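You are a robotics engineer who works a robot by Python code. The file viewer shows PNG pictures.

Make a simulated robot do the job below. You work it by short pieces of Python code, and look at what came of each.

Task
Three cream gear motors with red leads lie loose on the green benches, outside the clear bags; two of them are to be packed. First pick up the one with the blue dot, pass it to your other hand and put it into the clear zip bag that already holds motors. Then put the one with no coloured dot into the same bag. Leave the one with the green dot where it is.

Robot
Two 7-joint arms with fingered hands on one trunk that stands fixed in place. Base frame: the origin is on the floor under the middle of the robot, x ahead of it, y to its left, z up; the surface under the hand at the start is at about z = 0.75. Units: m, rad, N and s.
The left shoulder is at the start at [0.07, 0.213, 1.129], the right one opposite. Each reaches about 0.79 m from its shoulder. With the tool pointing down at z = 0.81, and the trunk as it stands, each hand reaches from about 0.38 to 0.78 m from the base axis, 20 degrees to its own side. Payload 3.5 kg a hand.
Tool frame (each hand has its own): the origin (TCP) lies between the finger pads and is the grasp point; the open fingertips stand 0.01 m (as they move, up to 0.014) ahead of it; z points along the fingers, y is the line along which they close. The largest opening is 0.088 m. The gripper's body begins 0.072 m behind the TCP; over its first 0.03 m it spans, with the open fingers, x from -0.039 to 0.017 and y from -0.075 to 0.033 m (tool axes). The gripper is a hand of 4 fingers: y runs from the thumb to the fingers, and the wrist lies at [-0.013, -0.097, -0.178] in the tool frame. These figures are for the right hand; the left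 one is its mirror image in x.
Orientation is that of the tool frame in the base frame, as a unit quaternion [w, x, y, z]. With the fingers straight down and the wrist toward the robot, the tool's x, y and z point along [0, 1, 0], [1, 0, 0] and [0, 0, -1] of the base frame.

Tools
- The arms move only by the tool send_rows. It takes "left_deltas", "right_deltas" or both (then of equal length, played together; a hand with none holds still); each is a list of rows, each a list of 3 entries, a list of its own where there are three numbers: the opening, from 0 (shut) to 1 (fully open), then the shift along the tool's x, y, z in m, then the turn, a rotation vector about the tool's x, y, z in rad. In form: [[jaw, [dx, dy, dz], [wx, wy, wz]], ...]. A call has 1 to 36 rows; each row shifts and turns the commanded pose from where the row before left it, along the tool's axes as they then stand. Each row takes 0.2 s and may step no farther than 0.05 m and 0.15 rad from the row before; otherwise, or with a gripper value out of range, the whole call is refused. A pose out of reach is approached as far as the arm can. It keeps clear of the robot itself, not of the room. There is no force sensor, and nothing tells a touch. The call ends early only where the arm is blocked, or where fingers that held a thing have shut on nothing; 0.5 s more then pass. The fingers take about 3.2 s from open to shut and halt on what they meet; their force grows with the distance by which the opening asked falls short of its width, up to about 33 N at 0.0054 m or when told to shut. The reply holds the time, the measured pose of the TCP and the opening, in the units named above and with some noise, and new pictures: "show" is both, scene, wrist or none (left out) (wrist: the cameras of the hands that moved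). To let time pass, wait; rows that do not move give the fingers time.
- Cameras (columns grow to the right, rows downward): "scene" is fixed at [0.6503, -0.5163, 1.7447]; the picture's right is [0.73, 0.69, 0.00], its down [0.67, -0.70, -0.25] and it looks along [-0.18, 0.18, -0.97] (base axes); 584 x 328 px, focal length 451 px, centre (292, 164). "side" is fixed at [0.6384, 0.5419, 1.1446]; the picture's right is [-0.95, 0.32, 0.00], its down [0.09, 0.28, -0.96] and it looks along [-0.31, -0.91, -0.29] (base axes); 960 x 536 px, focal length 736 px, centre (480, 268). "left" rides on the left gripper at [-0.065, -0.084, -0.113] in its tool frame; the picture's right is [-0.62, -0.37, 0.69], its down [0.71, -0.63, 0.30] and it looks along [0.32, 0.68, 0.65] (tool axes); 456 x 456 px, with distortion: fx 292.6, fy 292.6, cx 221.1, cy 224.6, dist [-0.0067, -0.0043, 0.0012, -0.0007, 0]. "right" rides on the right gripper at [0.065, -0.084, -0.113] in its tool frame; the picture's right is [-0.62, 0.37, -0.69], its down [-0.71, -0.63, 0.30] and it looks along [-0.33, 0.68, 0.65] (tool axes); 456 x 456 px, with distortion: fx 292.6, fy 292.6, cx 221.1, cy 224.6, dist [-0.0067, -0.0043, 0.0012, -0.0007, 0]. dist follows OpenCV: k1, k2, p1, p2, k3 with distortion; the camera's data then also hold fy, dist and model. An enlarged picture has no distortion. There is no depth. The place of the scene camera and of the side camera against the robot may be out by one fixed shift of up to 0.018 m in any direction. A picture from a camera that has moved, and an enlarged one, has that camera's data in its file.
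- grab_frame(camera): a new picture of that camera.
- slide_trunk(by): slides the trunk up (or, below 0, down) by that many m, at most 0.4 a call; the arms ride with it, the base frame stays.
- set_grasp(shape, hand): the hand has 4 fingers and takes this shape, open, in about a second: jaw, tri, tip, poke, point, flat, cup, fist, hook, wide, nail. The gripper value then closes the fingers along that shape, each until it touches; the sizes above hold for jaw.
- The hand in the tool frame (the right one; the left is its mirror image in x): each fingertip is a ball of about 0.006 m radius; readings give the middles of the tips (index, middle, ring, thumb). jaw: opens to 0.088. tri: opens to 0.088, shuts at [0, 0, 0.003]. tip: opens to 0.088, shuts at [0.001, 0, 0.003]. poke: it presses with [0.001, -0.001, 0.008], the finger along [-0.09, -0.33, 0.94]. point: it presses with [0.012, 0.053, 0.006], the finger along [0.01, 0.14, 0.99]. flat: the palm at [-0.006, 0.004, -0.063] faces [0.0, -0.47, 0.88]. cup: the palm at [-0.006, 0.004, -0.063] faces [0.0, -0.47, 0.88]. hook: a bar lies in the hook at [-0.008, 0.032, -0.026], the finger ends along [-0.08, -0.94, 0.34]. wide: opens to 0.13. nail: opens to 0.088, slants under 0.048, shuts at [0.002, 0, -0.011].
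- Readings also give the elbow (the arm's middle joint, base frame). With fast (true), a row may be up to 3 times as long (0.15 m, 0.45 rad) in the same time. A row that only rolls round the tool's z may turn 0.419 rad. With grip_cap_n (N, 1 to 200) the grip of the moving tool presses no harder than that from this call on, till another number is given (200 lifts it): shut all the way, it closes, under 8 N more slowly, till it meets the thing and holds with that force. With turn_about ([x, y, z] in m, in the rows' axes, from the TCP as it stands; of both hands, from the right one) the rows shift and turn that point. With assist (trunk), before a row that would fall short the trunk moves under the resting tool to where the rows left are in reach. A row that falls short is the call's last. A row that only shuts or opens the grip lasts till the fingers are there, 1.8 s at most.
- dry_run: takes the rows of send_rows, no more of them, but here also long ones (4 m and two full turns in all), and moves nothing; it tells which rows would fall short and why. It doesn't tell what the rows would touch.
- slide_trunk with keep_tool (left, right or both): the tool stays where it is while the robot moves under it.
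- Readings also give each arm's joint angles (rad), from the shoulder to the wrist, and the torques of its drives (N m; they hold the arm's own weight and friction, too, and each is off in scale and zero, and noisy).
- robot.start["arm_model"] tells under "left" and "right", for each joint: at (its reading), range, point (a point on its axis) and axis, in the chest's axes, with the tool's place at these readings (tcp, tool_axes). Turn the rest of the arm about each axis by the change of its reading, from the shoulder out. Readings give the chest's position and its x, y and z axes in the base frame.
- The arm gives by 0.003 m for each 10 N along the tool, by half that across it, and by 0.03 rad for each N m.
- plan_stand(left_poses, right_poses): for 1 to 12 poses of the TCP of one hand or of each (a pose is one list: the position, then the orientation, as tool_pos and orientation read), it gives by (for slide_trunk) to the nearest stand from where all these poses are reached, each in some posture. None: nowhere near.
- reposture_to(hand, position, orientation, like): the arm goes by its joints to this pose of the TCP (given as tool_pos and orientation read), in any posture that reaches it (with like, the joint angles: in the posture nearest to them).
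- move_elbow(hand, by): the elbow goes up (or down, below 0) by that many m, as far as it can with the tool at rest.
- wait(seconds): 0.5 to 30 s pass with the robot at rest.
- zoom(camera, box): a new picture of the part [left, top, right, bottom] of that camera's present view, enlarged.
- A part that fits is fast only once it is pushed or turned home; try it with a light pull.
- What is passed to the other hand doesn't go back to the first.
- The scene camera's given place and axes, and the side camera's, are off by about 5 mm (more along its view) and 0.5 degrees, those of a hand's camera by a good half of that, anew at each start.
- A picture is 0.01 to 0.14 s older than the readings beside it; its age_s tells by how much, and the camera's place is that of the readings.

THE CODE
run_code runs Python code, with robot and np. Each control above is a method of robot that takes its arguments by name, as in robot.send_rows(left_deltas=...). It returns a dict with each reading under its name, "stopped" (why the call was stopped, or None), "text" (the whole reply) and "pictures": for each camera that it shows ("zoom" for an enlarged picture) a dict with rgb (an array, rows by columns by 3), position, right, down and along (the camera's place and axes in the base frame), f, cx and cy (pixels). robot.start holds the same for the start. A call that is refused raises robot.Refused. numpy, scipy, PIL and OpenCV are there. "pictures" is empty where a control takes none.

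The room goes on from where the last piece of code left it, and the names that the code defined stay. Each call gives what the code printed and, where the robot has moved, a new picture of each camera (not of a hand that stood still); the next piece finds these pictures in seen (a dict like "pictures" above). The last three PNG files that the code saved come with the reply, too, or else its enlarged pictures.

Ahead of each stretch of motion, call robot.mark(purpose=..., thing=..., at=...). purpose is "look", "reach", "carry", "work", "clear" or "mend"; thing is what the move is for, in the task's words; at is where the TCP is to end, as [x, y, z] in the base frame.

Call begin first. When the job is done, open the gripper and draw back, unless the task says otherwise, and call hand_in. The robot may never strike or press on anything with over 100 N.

Request:
begin()

```text
The code runs in /workdir/runs/start0.
clock: 0.0
left_tool_pos: [0.5545, -0.0918, 1.0981]
left_orientation: [-0.001, 0.707, 0.708, 0.0]
left_opening: 0.0876
left_shape: jaw
left_fingertips: [[-0.0045, 0.0492, 0.0023], [0.0085, 0.0501, 0.0033], [0.0236, 0.0507, 0.0], [0.0002, -0.0495, 0.001]]
left_joint angles: [2.297, -0.267, 1.196, 1.007, 1.271, -0.274, -0.269]
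left_joint torques: [12.66, 5.35, 3.4, -3.6, -0.11, 0.69, 0.22]
left_elbow: [0.2843, 0.1077, 1.3045]
right_tool_pos: [0.3683, -0.4075, 1.0743]
right_orientation: [-0.001, 0.707, 0.707, 0.0]
right_opening: 0.0875
right_shape: jaw
right_fingertips: [[0.0047, 0.0499, 0.0023], [-0.0102, 0.0497, 0.0034], [-0.023, 0.0501, -0.0002], [0.0006, -0.0502, 0.0004]]
right_joint angles: [2.737, -0.105, -1.283, 2.196, -1.084, -0.288, -0.515]
right_joint torques: [6.86, -3.92, -2.42, -4.15, -0.45, 0.33, 0.02]
right_elbow: [0.1937, -0.2073, 1.399]
trunk travel left (down, up): [-0.693, 0.147]
chest position: [0.0025, -0.0015, 1.1296]
chest axes: [[1.0, -0.0002, -0.0027], [0.0002, 1.0, 0.0015], [0.0027, -0.0015, 1.0]]
at 0 s; pictures: scene, right, left, side
```

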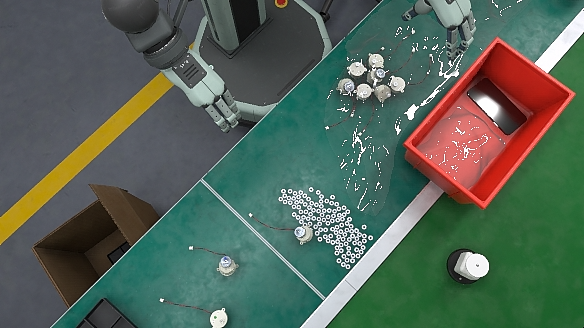

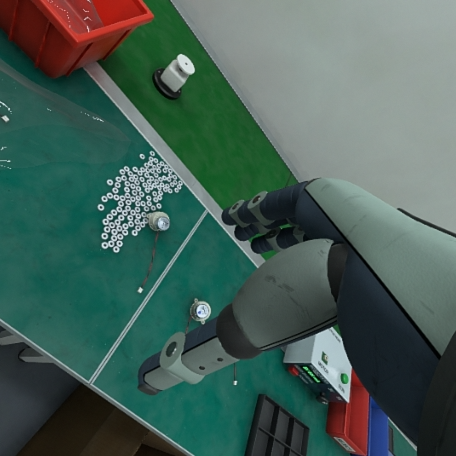

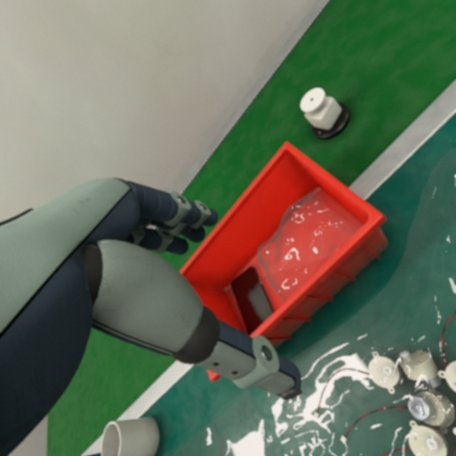

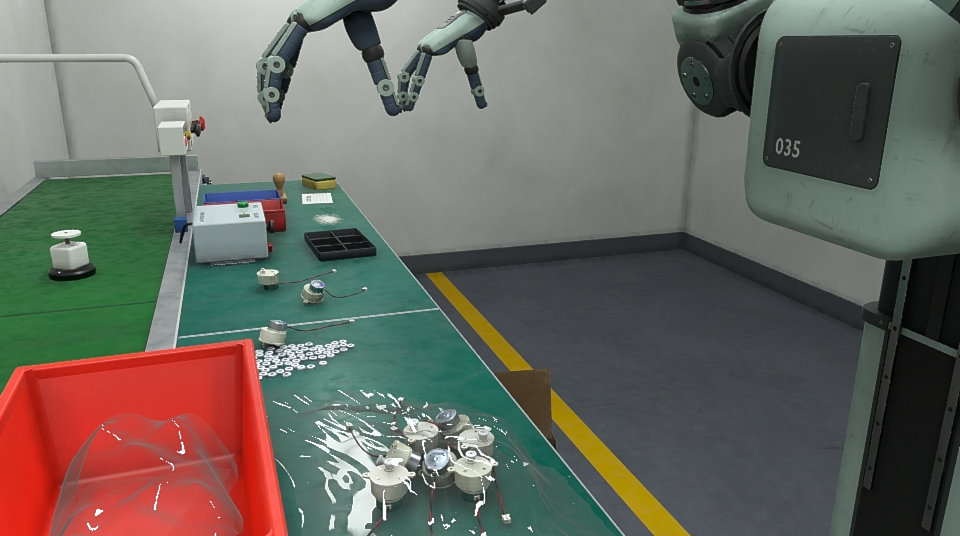

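```python
from PIL import Image
import cv2
print(robot.start.keys())
print(robot.start['arm_model'])
def Z(cam, box, name):
    r = robot.zoom(camera=cam, box=box)
    p = r['pictures']['zoom']
    Image.fromarray(p['rgb']).save(name)
    return p
z1=Z('scene',[270,205,330,255],'z1.png')
z2=Z('scene',[180,235,250,295],'z2.png')
z3=Z('scene',[150,278,250,328],'z3.png')
print({k:v for k,v in z1.items() if k!='rgb'}, z1['rgb'].shape)
```

```text
dict_keys(['stopped', 'text', 'clock', 'left_tool_pos', 'left_orientation', 'left_opening', 'left_shape', 'left_fingertips', 'left_joint angles', 'left_joint torques', 'left_elbow', 'right_tool_pos', 'right_orientation', 'right_opening', 'right_shape', 'right_fingertips', 'right_joint angles', 'right_joint torques', 'right_elbow', 'trunk travel left (down, up)', 'chest position', 'chest axes', 'pictures', 'arm_model'])
{'left': {'at': [2.29738, -0.26721, 1.19538, 1.00705, 1.2706, -0.27384, -0.2693], 'range': [[-1.15192, 2.96706], [-0.40143, 2.56563], [-2.56563, 2.56563], [0.03491, 2.51327], [-1.46608, 1.46608], [-2.00713, 2.00713], [-3.00197, 3.00197]], 'point': [[0.0669, 0.1471, 0.0001], [0.0669, 0.2146, 0.0], [0.1306, 0.1913, 0.057], [0.2809, 0.111, 0.1772], [0.3941, -0.0809, 0.1942], [0.4513, -0.0758, 0.1502], [0.4846, -0.0759, 0.1064]], 'axis': [[0.0, -1.0, 0.0015], [-0.6664, 0.0011, 0.7456], [-0.7191, 0.263, -0.6432], [0.6922, 0.3527, -0.6297], [0.5752, 0.2575, 0.7765], [0.2118, -0.9637, 0.1627], [-0.6052, 0.0014, 0.7961]], 'slides': [False, False, False, False, False, False, False], 'tcp': [0.5489, -0.0887, -0.0272], 'tool_axes': [[0.0, 1.0, -0.0017], [1.0, 0.0, 0.0042], [0.0042, -0.0017, -1.0]]}, 'right': {'at': [2.73598, -0.10542, -1.28212, 2.1958, -1.08402, -0.28728, -0.5154], 'range': [[-1.15192, 2.96706], [-0.40143, 2.56563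], [-2.56563, 2.56563], [0.03491, 2.51327], [-1.46608, 1.46608], [-2.00713, 2.00713], [-3.00197, 3.00197]], 'point': [[0.0669, -0.1437, 0.0006], [0.0669, -0.2112, 0.0007], [0.1014, -0.2018, 0.0816], [0.1907, -0.2073, 0.2701], [0.2085, -0.4061, 0.1695], [0.2647, -0.4163, 0.1251], [0.298, -0.4164, 0.0814]], 'axis': [[0.0, -1.0, 0.0015], [0.92, -0.0006, -0.392], [0.3898, 0.1066, 0.9147], [0.8701, 0.2825, -0.4038], [-0.4925, 0.4713, -0.7317], [-0.3925, -0.8706, -0.2966], [0.6054, -0.0018, -0.796]], 'slides': [False, False, False, False, False, False, False], 'tcp': [0.3624, -0.4041, -0.0523], 'tool_axes': [[0.0002, 1.0, -0.0021], [1.0, -0.0002, 0.0044], [0.0044, -0.0021, -1.0]]}}
{'position': array([ 0.6503, -0.5163,  1.7447]), 'right': array([0.7254, 0.6883, 0.    ]), 'down': array([ 0.6656, -0.7015, -0.2545]), 'along': array([-0.1752,  0.1846, -0.9671]), 'f': 2955.8, 'cx': 239.5, 'cy': -269.0, 'age_s': 0.1} (328, 584, 3)
at 0 s; pictures: z1.png, z2.png, z3.png
```

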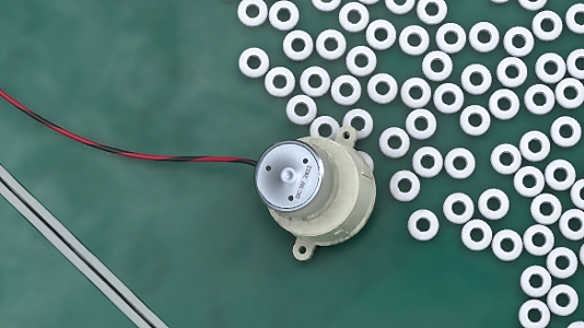

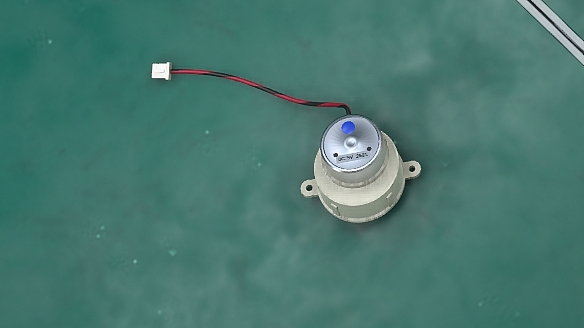

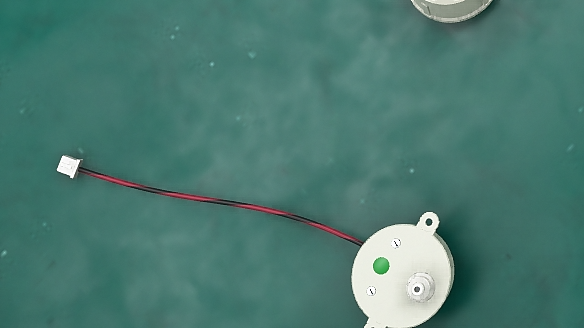

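```python
z4=Z('scene',[290,0,490,230],'z1.png')
z5=Z('side',[230,300,650,536],'z2.png')
z6=Z('scene',[310,120,430,230],'z3.png')
```

```text
at 0 s; pictures: z1.png, z2.png, z3.png
```

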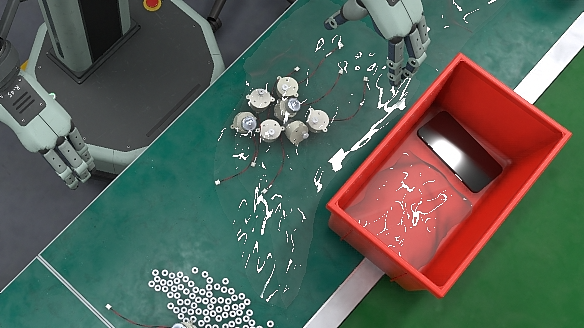

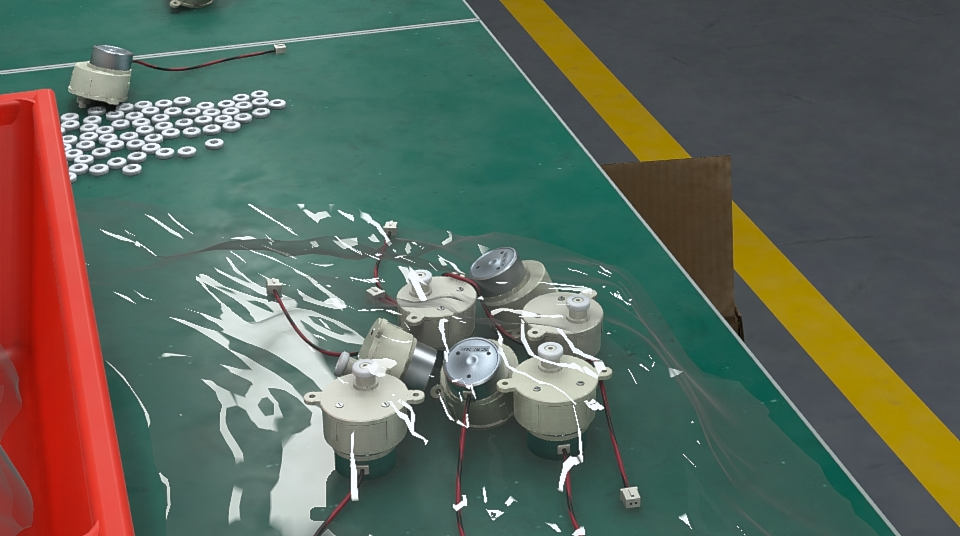

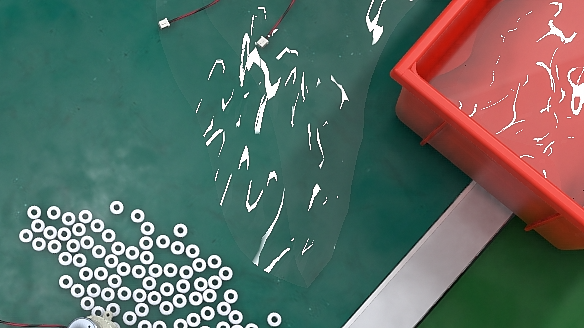

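```python
def mosaic(cam, box, tile, scale):
    # assemble a high-res undistorted picture from zooms
    l,t,r,b = box
    W=int((r-l)*scale); H=int((b-t)*scale)
    out=np.zeros((H,W,3),np.float32); wt=np.zeros((H,W),np.float32)
    base=robot.start['pictures'][cam]
    tw,th=tile
    for y in np.arange(t,b,th*0.9):
        for x in np.arange(l,r,tw*0.9):
            Hh,Ww=base['rgb'].shape[:2]
            x0=min(x,Ww-tw); y0=min(y,Hh-th)
            p=robot.zoom(camera=cam,box=[int(x0),int(y0),int(x0+tw),int(y0+th)])['pictures']['zoom']
            k=p['f']/base['f']
            # out pixel -> zoom pixel
            M=np.array([[k/scale,0,(l-base['cx'])*k+p['cx']],[0,k/scale,(t-base['cy'])*k+p['cy']]])
            im=cv2.warpAffine(p['rgb'].astype(np.float32),M,(W,H),flags=cv2.INTER_LINEAR|cv2.WARP_INVERSE_MAP)
            m=cv2.warpAffine(np.ones(p['rgb'].shape[:2],np.float32),M,(W,H),flags=cv2.INTER_LINEAR|cv2.WARP_INVERSE_MAP)
            out+=im; wt+=m
    out/=np.maximum(wt,1e-3)[...,None]
    d=dict(base); d['rgb']=out.clip(0,255).astype(np.uint8); d['f']=base['f']*scale; d['cx']=(base['cx']-l)*scale; d['cy']=(base['cy']-t)*scale
    return d
ms=mosaic('scene',[290,0,540,230],(146,82),4)
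Image.fromarray(ms['rgb']).save('z1.png')
def enh(rgb,lo=20,hi=130):
    return (((rgb.astype(np.float32)-lo)/(hi-lo)).clip(0,1)*255).astype(np.uint8)
r=cv2.GaussianBlur(ms['rgb'][...,0],(0,0),1)
Image.fromarray(enh(r,30,90)).save('z2.png')
```

```text
at 0 s; pictures: z1.png, z2.png
```

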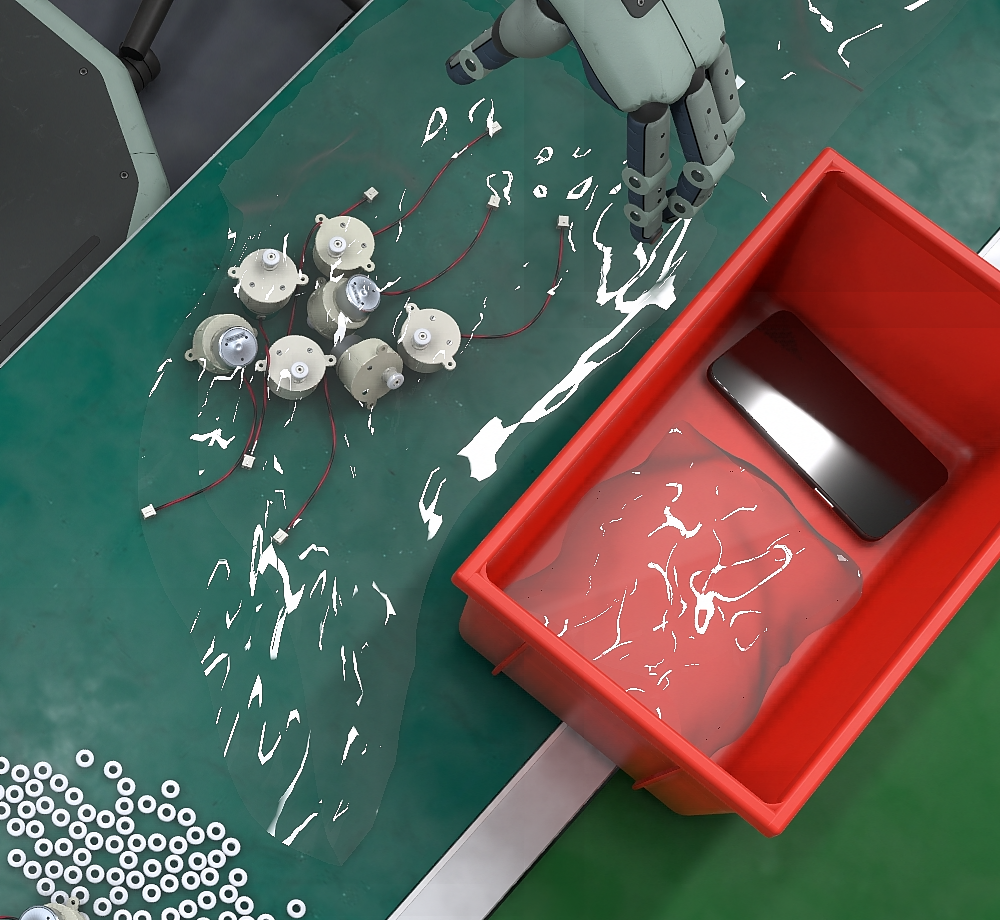

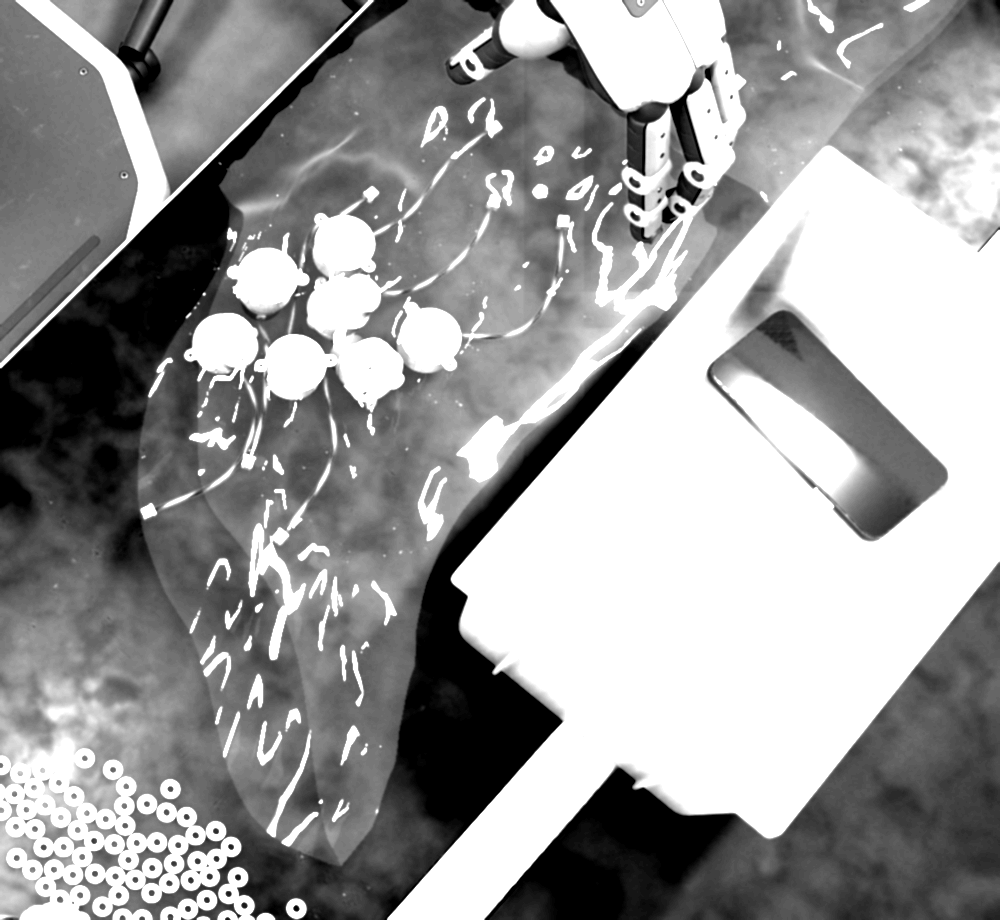

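```python
msd=mosaic('side',[220,330,660,536],(240,134),3)
Image.fromarray(msd['rgb']).save('z1.png')
r=cv2.GaussianBlur(msd['rgb'][...,0],(0,0),1)
Image.fromarray(enh(r,35,110)).save('z2.png')
zr=robot.zoom(camera='right',box=[0,30,170,200])['pictures']['zoom']
r=cv2.GaussianBlur(zr['rgb'][...,0],(0,0),1)
Image.fromarray(cv2.resize(np.hstack([zr['rgb'],np.dstack([enh(r,25,90)]*3)]),None,fx=1.6,fy=1.6)).save('z3.png')
```

```text
at 0 s; pictures: z1.png, z2.png, z3.png
```

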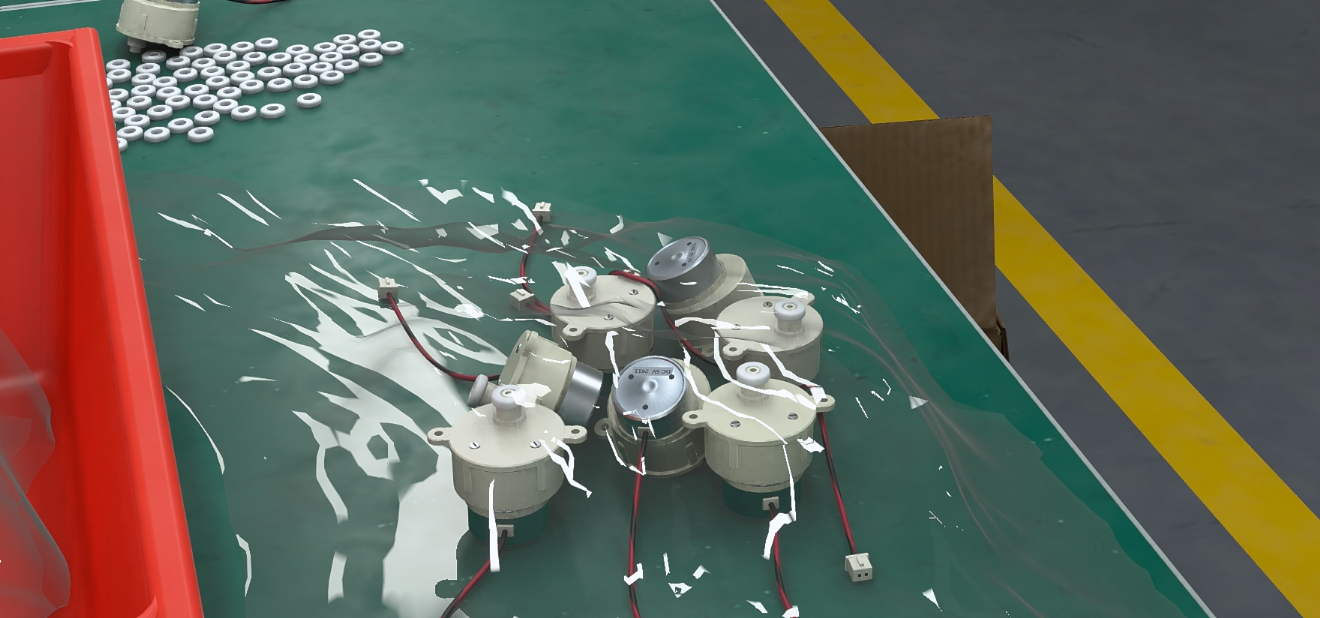

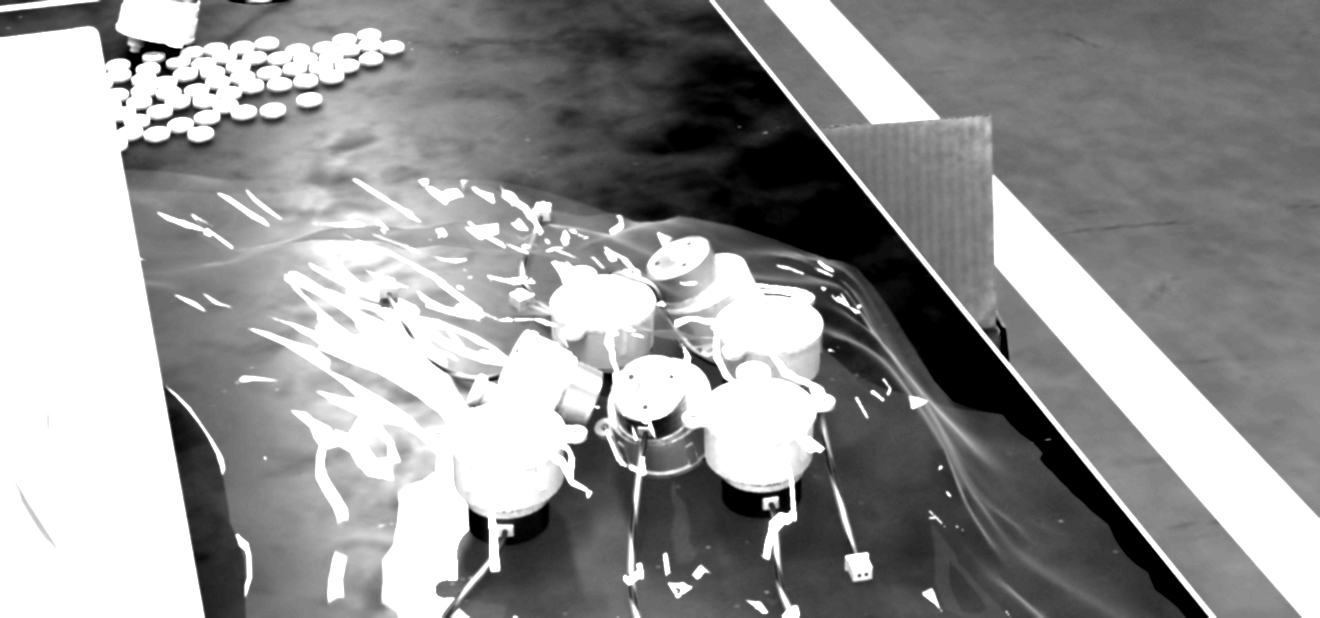

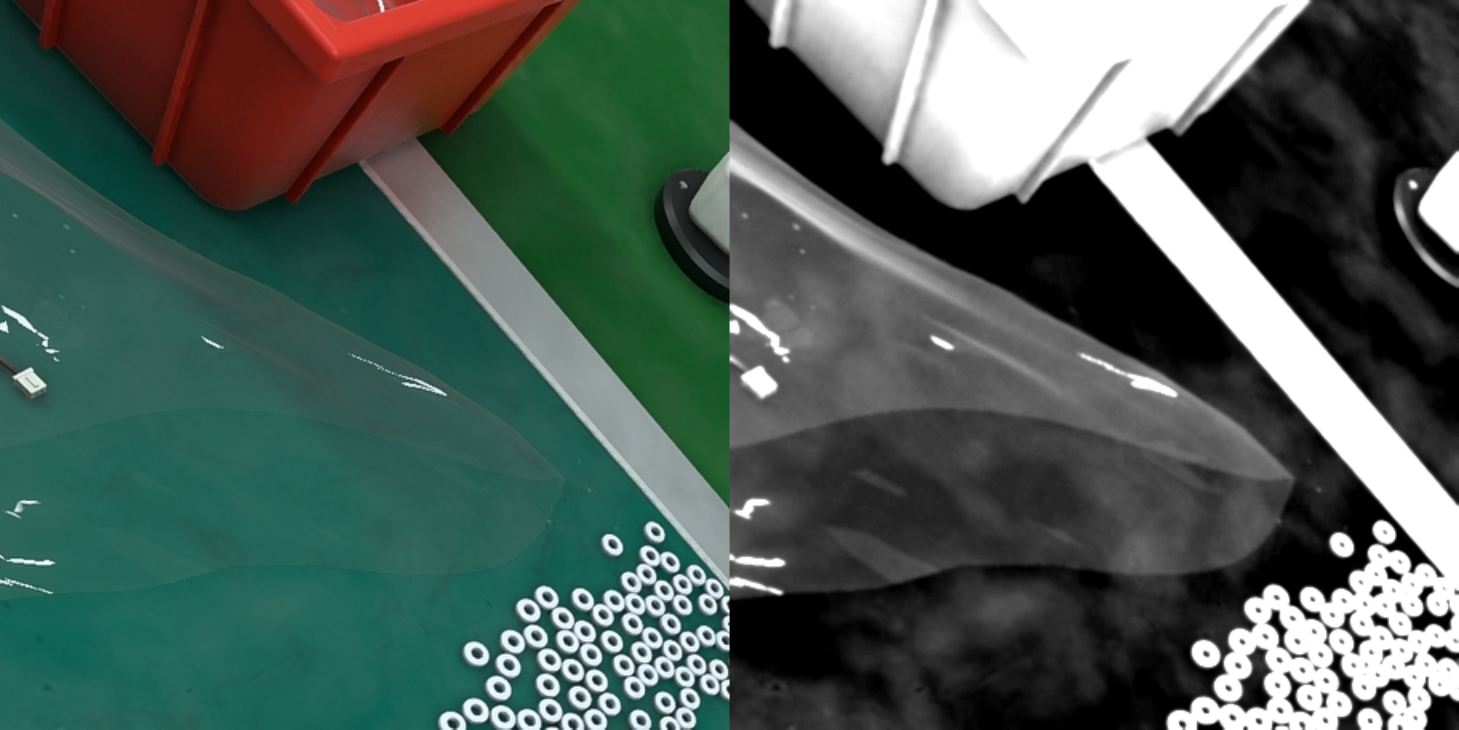

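```python
np.set_printoptions(precision=4,suppress=True,linewidth=160)
def ray(p,u,v):
    if 'dist' in p and p['dist'] is not None:
        K=np.array([[p['f'],0,p['cx']],[0,p.get('fy',p['f']),p['cy']],[0,0,1]])
        x,y=cv2.undistortPoints(np.array([[[u,v]]],float),K,np.array(p['dist'],float))[0,0]
    else:
        x=(u-p['cx'])/p['f']; y=(v-p['cy'])/p['f']
    d=np.array(p['along'])+x*np.array(p['right'])+y*np.array(p['down'])
    return np.array(p['position'],float), d/np.linalg.norm(d)
def onz(p,u,v,z):
    o,d=ray(p,u,v); return o+d*(z-o[2])/d[2]
def proj(p,X):
    X=np.atleast_2d(X)-np.array(p['position'])
    x=X@np.array(p['right']); y=X@np.array(p['down']); z=X@np.array(p['along'])
    return np.stack([p['cx']+p['f']*x/z,p['cy']+p['f']*y/z],1)
def tri(*obs):
    A=np.zeros((3,3)); b=np.zeros(3); rs=[ray(*o) for o in obs]
    for o,d in rs:
        P=np.eye(3)-np.outer(d,d); A+=P; b+=P@o
    X=np.linalg.solve(A,b)
    return X,[round(float(np.linalg.norm(np.cross(X-o,d))),4) for o,d in rs]
print('connector', tri((ms,281,536),(zr,30/1.6,381/1.6),(msd,388,289)))
print('connector', tri((ms,281,536),(zr,30/1.6,381/1.6)), tri((ms,281,536),(msd,388,289)))
print('connector2', tri((ms,149,511),(msd,542,210)))
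print('corner', tri((ms,341,865),(zr,564/1.6,480/1.6)))
for uv in [(240,210),(200,420),(198,470),(215,520),(250,565),(290,620),(305,700),(320,790),(341,865)]:
    print(uv,[ (onz(ms,*uv,z)[:2], (proj(zr,onz(ms,*uv,z))[0]*1.6).round()) for z in (0.76,0.79,0.82)])
for uv in [(220,185),(240,230),(190,320),(150,400),(138,480),(160,570),(205,680),(235,800),(280,845),(341,865),(385,800),(415,640),(450,520),(670,305),(720,225),(560,50),(420,0)]:
    print(uv,onz(ms,*uv,0.752),(proj(zr,onz(ms,*uv,0.752))[0]*1.6).round())
zr2=robot.zoom(camera='right',box=[120,185,200,265])['pictures']['zoom']
zr3=robot.zoom(camera='right',box=[160,275,240,355])['pictures']['zoom']
Image.fromarray(np.hstack([zr2['rgb'],zr3['rgb']])).save('z1.png')
zs2=Z('side',[230,295,390,385],'z2.png')
zs3=Z('side',[235,245,395,335],'z3.png')
```

```text
connector (array([ 0.5422, -0.1726,  0.753 ]), [0.0087, 0.0081, 0.0035])
connector (array([ 0.5381, -0.1785,  0.7688]), [0.0065, 0.0065]) (array([ 0.5403, -0.1666,  0.7533]), [0.0044, 0.0044])
connector2 (array([ 0.4748, -0.2083,  0.7535]), [0.0045, 0.0045])
corner (array([ 0.6845, -0.2979,  0.7709]), [0.0066, 0.0066])
(240, 210) [(array([ 0.3818, -0.0297]), array([-1342.,    49.])), (array([ 0.39  , -0.0445]), array([-1259.,    -1.])), (array([ 0.3982, -0.0594]), array([-1169.,   -56.]))]
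(200, 420) [(array([ 0.4551, -0.1475]), array([-364.,  397.])), (array([ 0.4611, -0.1587]), array([-298.,  362.])), (array([ 0.467 , -0.1699]), array([-226.,  325.]))]
(198, 470) [(array([ 0.4751, -0.1714]), array([-208.,  439.])), (array([ 0.4804, -0.1819]), array([-144.,  407.])), (array([ 0.4858, -0.1924]), array([-76., 372.]))]
(215, 520) [(array([ 0.5027, -0.1874]), array([-69., 445.])), (array([ 0.5072, -0.1974]), array([ -9., 414.])), (array([ 0.5117, -0.2075]), array([ 56., 382.]))]
(250, 565) [(array([ 0.5353, -0.1939]), array([ 42., 419.])), (array([ 0.5388, -0.2037]), array([ 99., 391.])), (array([ 0.5423, -0.2135]), array([160., 360.]))]
(290, 620) [(array([ 0.5735, -0.2028]), array([159., 396.])), (array([ 0.5759, -0.2123]), array([212., 369.])), (array([ 0.5782, -0.2219]), array([270., 340.]))]
(305, 700) [(array([ 0.6104, -0.2321]), array([302., 423.])), (array([ 0.6116, -0.2408]), array([352., 398.])), (array([ 0.6128, -0.2494]), array([405., 371.]))]
(320, 790) [(array([ 0.6502, -0.265 ]), array([436., 450.])), (array([ 0.6502, -0.2727]), array([483., 427.])), (array([ 0.6502, -0.2804]), array([533., 402.]))]
(341, 865) [(array([ 0.6859, -0.2886]), array([531., 459.])), (array([ 0.6848, -0.2956]), array([575., 438.])), (array([ 0.6837, -0.3025]), array([622., 415.]))]
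(220, 185) [ 0.3595 -0.0215  0.752 ] [-1567.    63.]
(240, 230) [ 0.3885 -0.0358  0.752 ] [-1233.    97.]
(190, 320) [ 0.4063 -0.1009  0.752 ] [-783.  332.]
(150, 400) [ 0.4236 -0.1554  0.752 ] [-468.  487.]
(138, 480) [ 0.4524 -0.1973  0.752 ] [-206.  561.]
(160, 570) [ 0.4988 -0.2293  0.752 ] [ 32. 570.]
(205, 680) [ 0.5613 -0.2601  0.752 ] [256. 553.]
(235, 800) [ 0.6195 -0.2999  0.752 ] [443. 562.]
(280, 845) [ 0.6544 -0.3016  0.752 ] [500. 525.]
(341, 865) [ 0.6862 -0.2868  0.752 ] [519. 465.]
(385, 800) [ 0.6802 -0.2423  0.752 ] [434. 386.]
(415, 640) [ 0.6325 -0.16    0.752 ] [185. 252.]
(450, 520) [ 0.6005 -0.0908  0.752 ] [-57. 104.]
(670, 305) [0.6088 0.1047 0.752 ] [-622. -508.]
(720, 225) [0.5979 0.1675 0.752 ] [-911. -760.]
(560, 50) [0.4512 0.1946 0.752 ] [-2202. -1129.]
(420, 0) [0.3646 0.1617 0.752 ] [-3148. -1121.]
at 0 s; pictures: z1.png, z2.png, z3.png
```

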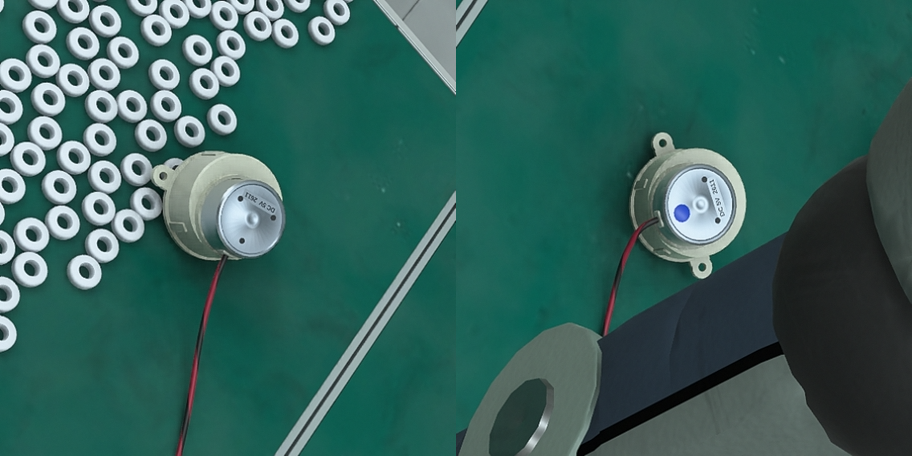

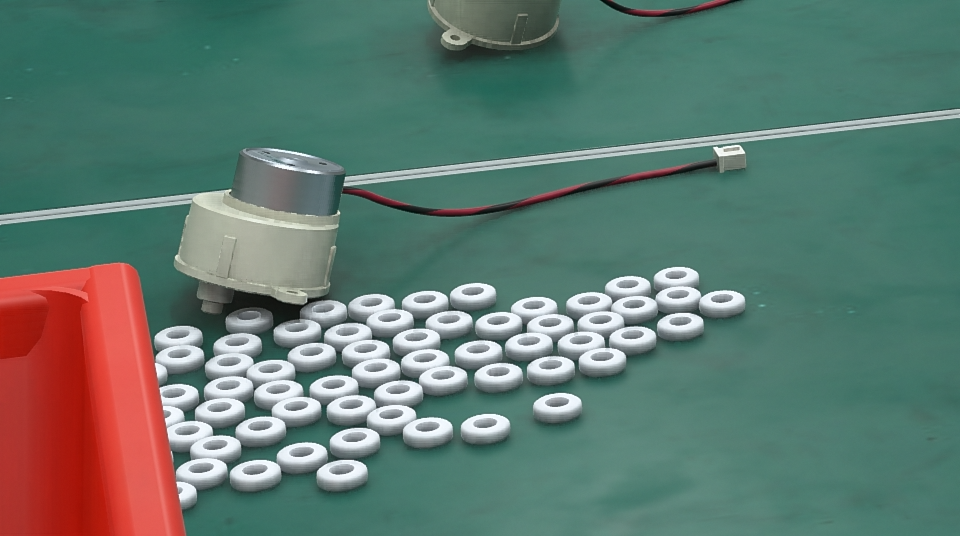

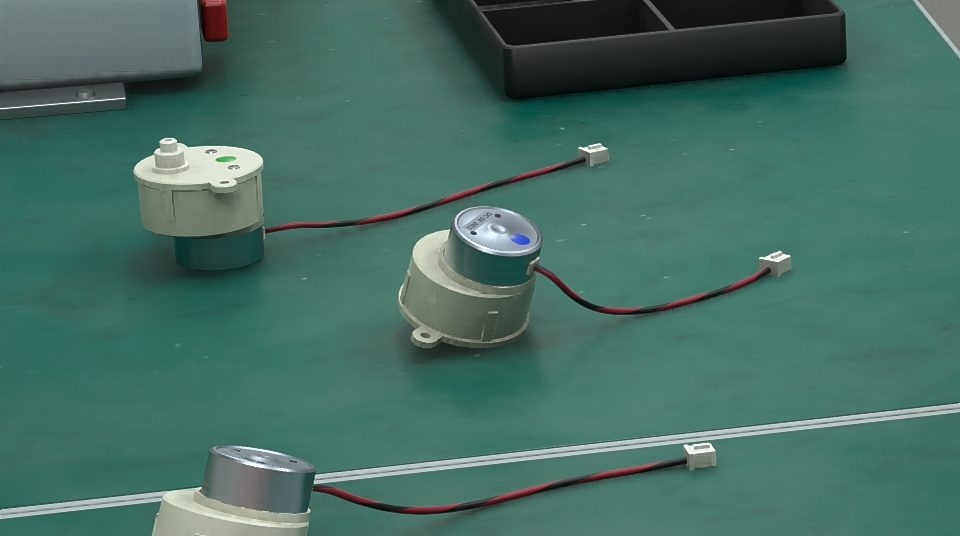

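```python
zl=robot.zoom(camera='left',box=[330,330,456,456])['pictures']['zoom']
zl2=robot.zoom(camera='left',box=[260,70,420,230])['pictures']['zoom']
zr4=robot.zoom(camera='right',box=[60,0,210,150])['pictures']['zoom']
Image.fromarray(np.hstack([zl['rgb'],zl2['rgb'],zr4['rgb']])).save('z1.png')
zs4=Z('side',[240,10,510,160],'z2.png')
za=robot.zoom(camera='scene',box=[190,80,270,140])['pictures']['zoom']
zb=robot.zoom(camera='scene',box=[430,235,510,295])['pictures']['zoom']
Image.fromarray(np.vstack([za['rgb'],zb['rgb']])).save('z3.png')
from scipy.spatial.transform import Rotation as Rot
def q2R(q): return Rot.from_quat([q[1],q[2],q[3],q[0]]).as_matrix()
def R2q(R):
    q=Rot.from_matrix(R).as_quat(); return [float(q[3]),float(q[0]),float(q[1]),float(q[2])]
S=robot.start
for h in ('left','right'):
    R=q2R(S[h+'_orientation']); T=np.array(S[h+'_tool_pos'])+np.array(S[h+'_fingertips'])@R.T
    print(h,T,proj(zs4,T),proj(za,T),proj(ms,T),sep='\n')
```

```text
left
[[ 0.6037 -0.0962  1.0957]
 [ 0.6046 -0.0832  1.0947]
 [ 0.6052 -0.0681  1.0981]
 [ 0.505  -0.0917  1.0972]]
[[103.3119 337.2843]
 [103.2545 346.2579]
 [103.5433 336.4159]
 [529.5829 321.841 ]]
[[1512.5916  -95.1291]
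 [1541.6194 -121.1385]
 [1579.4912 -159.5685]
 [1261.3919 -316.1119]]
[[653.1611 250.3801]
 [674.4017 231.3483]
 [702.1137 203.2279]
 [469.3505  88.6802]]
right
[[ 0.4182 -0.4028  1.0719]
 [ 0.418  -0.4177  1.0708]
 [ 0.4184 -0.4305  1.0744]
 [ 0.3181 -0.4069  1.074 ]]
[[587.9243 325.9148]
 [579.1797 326.0663]
 [569.9442 313.6709]
 [847.2696 312.897 ]]
[[318.8067 241.6971]
 [282.0382 277.9486]
 [249.3388 305.5857]
 [ 69.5999  28.4054]]
[[-220.3684  496.8464]
 [-247.273   523.3727]
 [-271.2002  543.5956]
 [-402.7207  340.7742]]
at 0 s; pictures: z1.png, z2.png, z3.png
```

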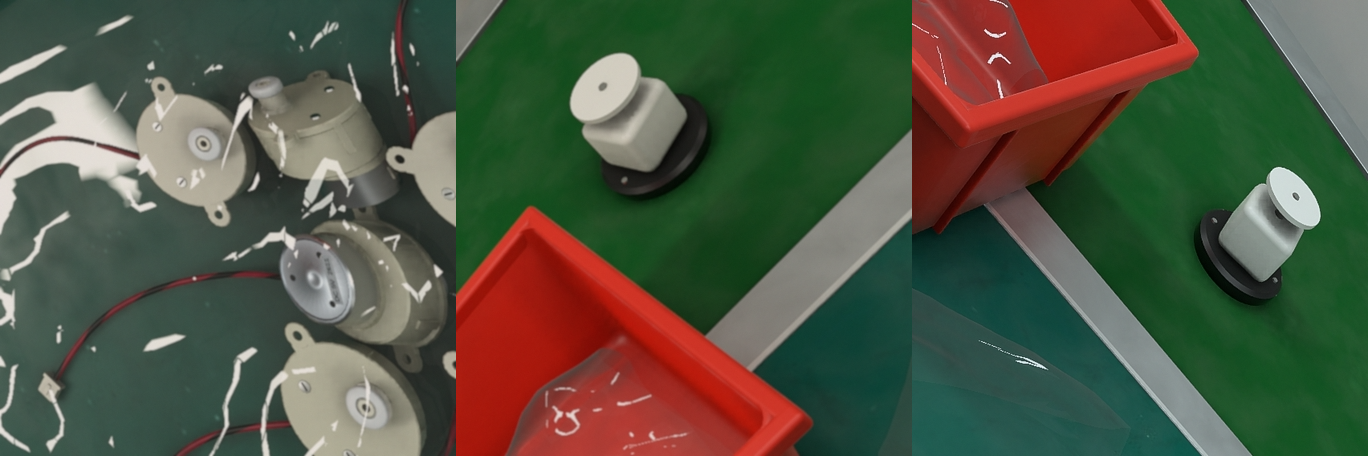

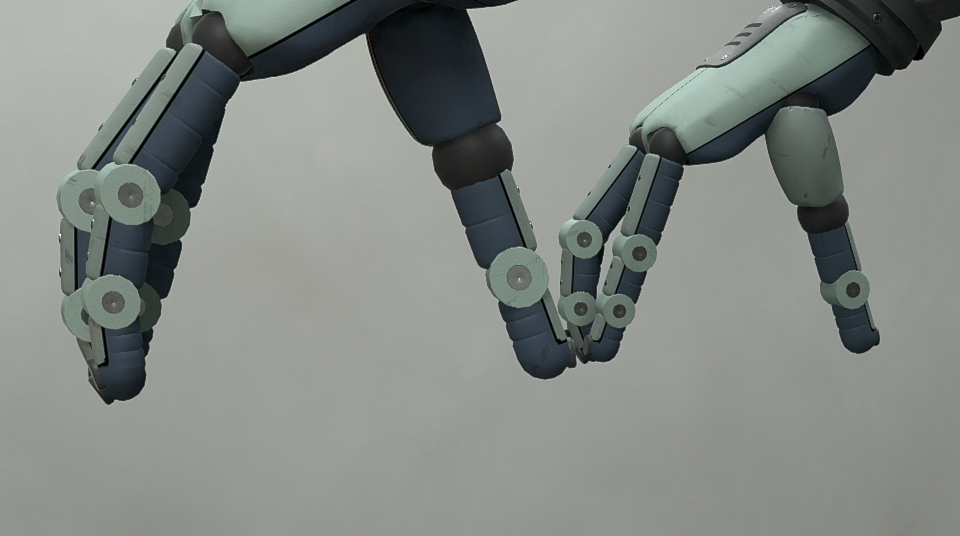

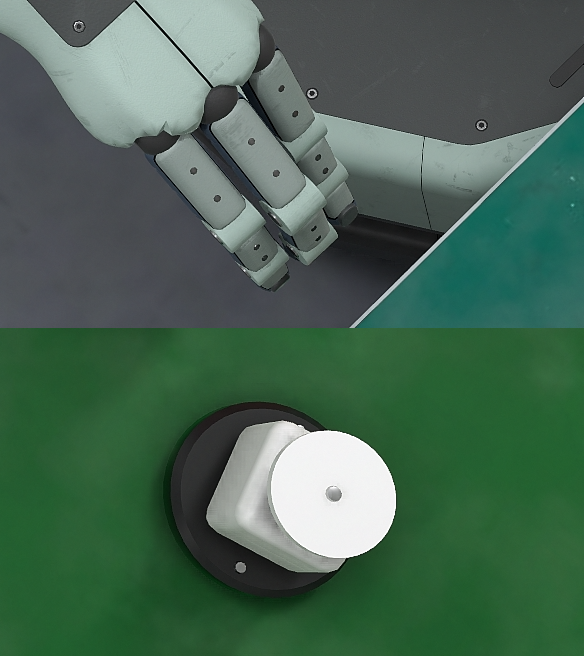

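```python
from scipy.optimize import least_squares
zs5=robot.zoom(camera='side',box=[10,215,170,305])['pictures']['zoom']
Image.fromarray(zs5['rgb']).save('z1.png')
for p in (z1,z2,z3,ms,za,zb): p['cam']='scene'
for p in (zs2,zs3,zs4,zs5,msd): p['cam']='side'
for p in (zr,zr2,zr3,zr4): p['cam']='right'
for p in (zl,zl2): p['cam']='left'
L={
'bdot':[(z2,348,127),(zr3,226,213),(zs3,520,240)],
'btop':[(z2,351,143),(zr3,244,205),(zs3,498,230)],
'bear1':[(z2,412,169),(zr3,206,142),(zs3,425,336)],
'bear2':[(z2,309,188),(zr3,246,268)],
'bcon':[(z2,161,71),(zs3,775,261)],
'ptop':[(z1,288,175),(zr2,252,217),(zs2,291,160)],
'pear1':[(z1,346,135),(zr2,163,176),(zs2,290,293)],
'gdot':[(z3,381,265),(zs3,226,159)],
'gshaft':[(z3,417,289),(zs3,168,141)],
'gcon':[(z3,69,166),(zs3,594,152)],
'con1':[(ms,281,536),(zr,30/1.6,381/1.6),(msd,388,287)],
'con2':[(ms,149,511),(msd,542,208)],
'corner':[(ms,341,865),(zr,564/1.6,480/1.6)],
'm1shaft':[(ms,422,336),(zl,203,144),(msd,508,393)],
'm2top':[(ms,363,294),(zl,316,279),(msd,650,386)],
'm3shaft':[(ms,337,244),(zl,367,408),(msd,753,371)],
'con3':[(ms,493,201),(zl,50,386)],
'fix':[(zb,334,493-328),(zl2,603-456,87),(zr4,1296-912,197)],
}
R=q2R(S['left_orientation']); TL=np.array(S['left_tool_pos'])+np.array(S['left_fingertips'])@R.T
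R=q2R(S['right_orientation']); TR=np.array(S['right_tool_pos'])+np.array(S['right_fingertips'])@R.T
known=[(TL[3],zs4,545,353),(TR[3],zs4,858,336),(TR[0],zs4,603,346),(TL[2],zs4,122,373),(TL[3],ms,459,73)]
cams=['scene','side','right','left']
def corr(p,c):
    q=dict(p); Rr=Rot.from_rotvec(c[3:]).as_matrix()
    q['position']=np.array(p['position'])+c[:3]
    for k in ('right','down','along'): q[k]=Rr@np.array(p[k])
    return q
names=list(L)
x0=np.concatenate([np.zeros(27)]+[tri(*L[n])[0] for n in names])
def res(x):
    C={c:x[6*i:6*i+6].copy() for i,c in enumerate(cams)}; sh=x[24:27]
    r=[]
    for c in cams:
        s=(0.004,0.007) if c in('scene','side') else (0.002,0.004)
        r+=list(C[c][:3]/s[0])+list(C[c][3:]/s[1])
    r+=list(sh/0.01)
    C['scene'][:3]+=sh; C['side'][:3]+=sh
    for i,n in enumerate(names):
        X=x[27+3*i:30+3*i]
        for p,u,v in L[n]:
            q=corr(p,C[p['cam']]); d=np.linalg.norm(X-q['position'])
            r+=list((proj(q,X)[0]-[u,v])/p['f']*d/0.0007)
    for X,p,u,v in known:
        q=corr(p,C[p['cam']]); d=np.linalg.norm(X-q['position'])
        r+=list((proj(q,X)[0]-[u,v])/p['f']*d/0.0015)
    return np.array(r)
sol=least_squares(res,x0,x_scale=0.01)
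x=sol.x; print(sol.cost, np.abs(sol.fun).max())
CAL={c:x[6*i:6*i+6].copy() for i,c in enumerate(cams)}
CAL['scene'][:3]+=x[24:27]; CAL['side'][:3]+=x[24:27]
print(CAL)
PT={n:x[27+3*i:30+3*i] for i,n in enumerate(names)}
for n in names: print(n,PT[n])
```

```text
7.380718247155702 1.2371028630908638
{'scene': array([ 0.0058, -0.0041,  0.0126, -0.0087, -0.0031, -0.0033]), 'side': array([ 0.0017, -0.0034,  0.0098,  0.004 ,  0.0049,  0.0025]), 'right': array([-0.0006,  0.0017,  0.0016,  0.0024, -0.0011,  0.0024]), 'left': array([ 0.0021,  0.0005, -0.001 ,  0.001 , -0.0021, -0.002 ])}
bdot [ 0.5218 -0.5897  0.7818]
btop [ 0.5271 -0.593   0.7839]
bear1 [ 0.5487 -0.5851  0.7591]
bear2 [ 0.5245 -0.6182  0.7614]
bcon [ 0.448  -0.6274  0.756 ]
ptop [ 0.5986 -0.441   0.7844]
pear1 [ 0.6022 -0.4162  0.7618]
gdot [ 0.5915 -0.6874  0.7817]
gshaft [ 0.6068 -0.6829  0.7897]
gcon [ 0.4821 -0.746   0.7559]
con1 [ 0.5452 -0.1766  0.7567]
con2 [ 0.4791 -0.2179  0.7573]
corner [ 0.696  -0.299   0.7586]
m1shaft [ 0.5288 -0.0406  0.7906]
m2top [ 0.4848 -0.0407  0.7843]
m3shaft [ 0.4544 -0.0301  0.7901]
con3 [0.4987 0.072  0.7604]
fix [ 0.9072 -0.2479  0.829 ]
at 0 s; pictures: z1.png
```

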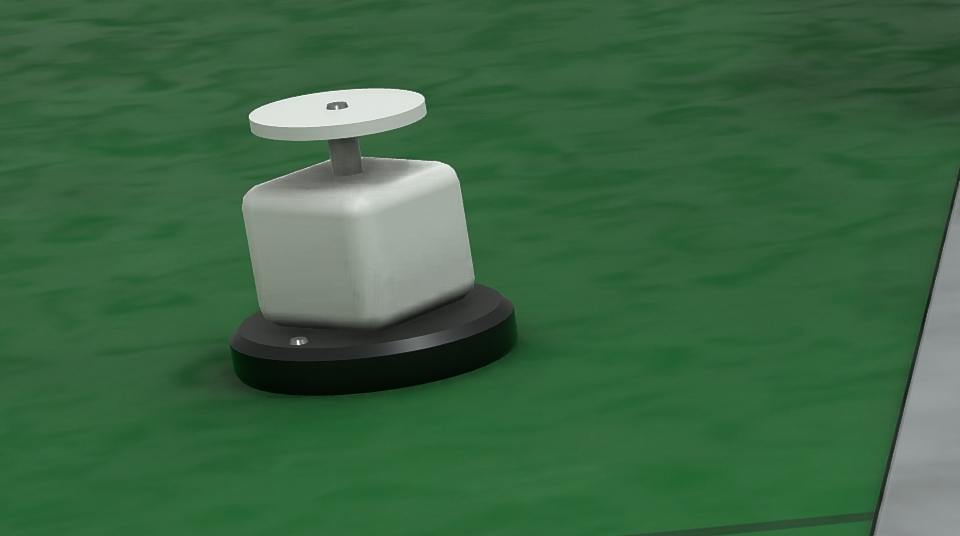

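```python
def C(p,cam=None): return corr(p,CAL[cam or p['cam']])
msC,zrC,msdC=C(ms),C(zr),C(msd)
print(proj(C(zs5),PT['fix']))
ms2=mosaic('scene',[315,35,415,225],(97,54),6); ms2['cam']='scene'
r=cv2.GaussianBlur(ms2['rgb'].astype(np.float32),(0,0),1.2)
f=r[...,0]-0.45*r[...,1]
print(np.percentile(f,[1,10,50,80]))
Image.fromarray(np.hstack([enh(f,-12,22),enh(r[...,0],30,85)])).save('z1.png')
def topview(p,z,xr,yr,s=2000):
    xs=np.arange(xr[1],xr[0],-1/s); ys=np.arange(yr[1],yr[0],-1/s)
    X,Y=np.meshgrid(xs,ys,indexing='ij')
    uv=proj(p,np.stack([X.ravel(),Y.ravel(),np.full(X.size,z)],1)).astype(np.float32)
    im=cv2.remap(p['rgb'],uv[:,0].reshape(X.shape),uv[:,1].reshape(X.shape),cv2.INTER_LINEAR)
    return im
def grid(im,xr,yr,s=2000,st=0.05):
    im=np.ascontiguousarray(im)
    for x in np.arange(np.ceil(xr[0]/st)*st,xr[1],st):
        v=int((xr[1]-x)*s); cv2.line(im,(0,v),(im.shape[1],v),(255,255,0),1); cv2.putText(im,'%.2f'%x,(2,v-2),0,0.45,(255,255,0),1)
    for y in np.arange(np.ceil(yr[0]/st)*st,yr[1],st):
        u=int((yr[1]-y)*s); cv2.line(im,(u,0),(u,im.shape[0]),(255,255,0),1); cv2.putText(im,'%.2f'%y,(u+2,12),0,0.45,(255,255,0),1)
    return im
xr,yr=(0.32,0.76),(-0.36,0.24)
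tv=topview(msC,0.752,xr,yr)
Image.fromarray(grid(np.dstack([enh(cv2.GaussianBlur(tv[...,0],(0,0),1),30,95)]*3),xr,yr)).save('z2.png')
zr5=robot.zoom(camera='right',box=[0,90,90,180])['pictures']['zoom']; zr5['cam']='right'
r=cv2.GaussianBlur(zr5['rgb'][...,0],(0,0),1)
Image.fromarray(cv2.resize(enh(r,25,75),None,fx=2,fy=2)).save('z3.png')
```

```text
[[-258.0323  998.544 ]]
[-23.6224  -8.984   13.6269  34.7878]
at 0 s; pictures: z1.png, z2.png, z3.png
```

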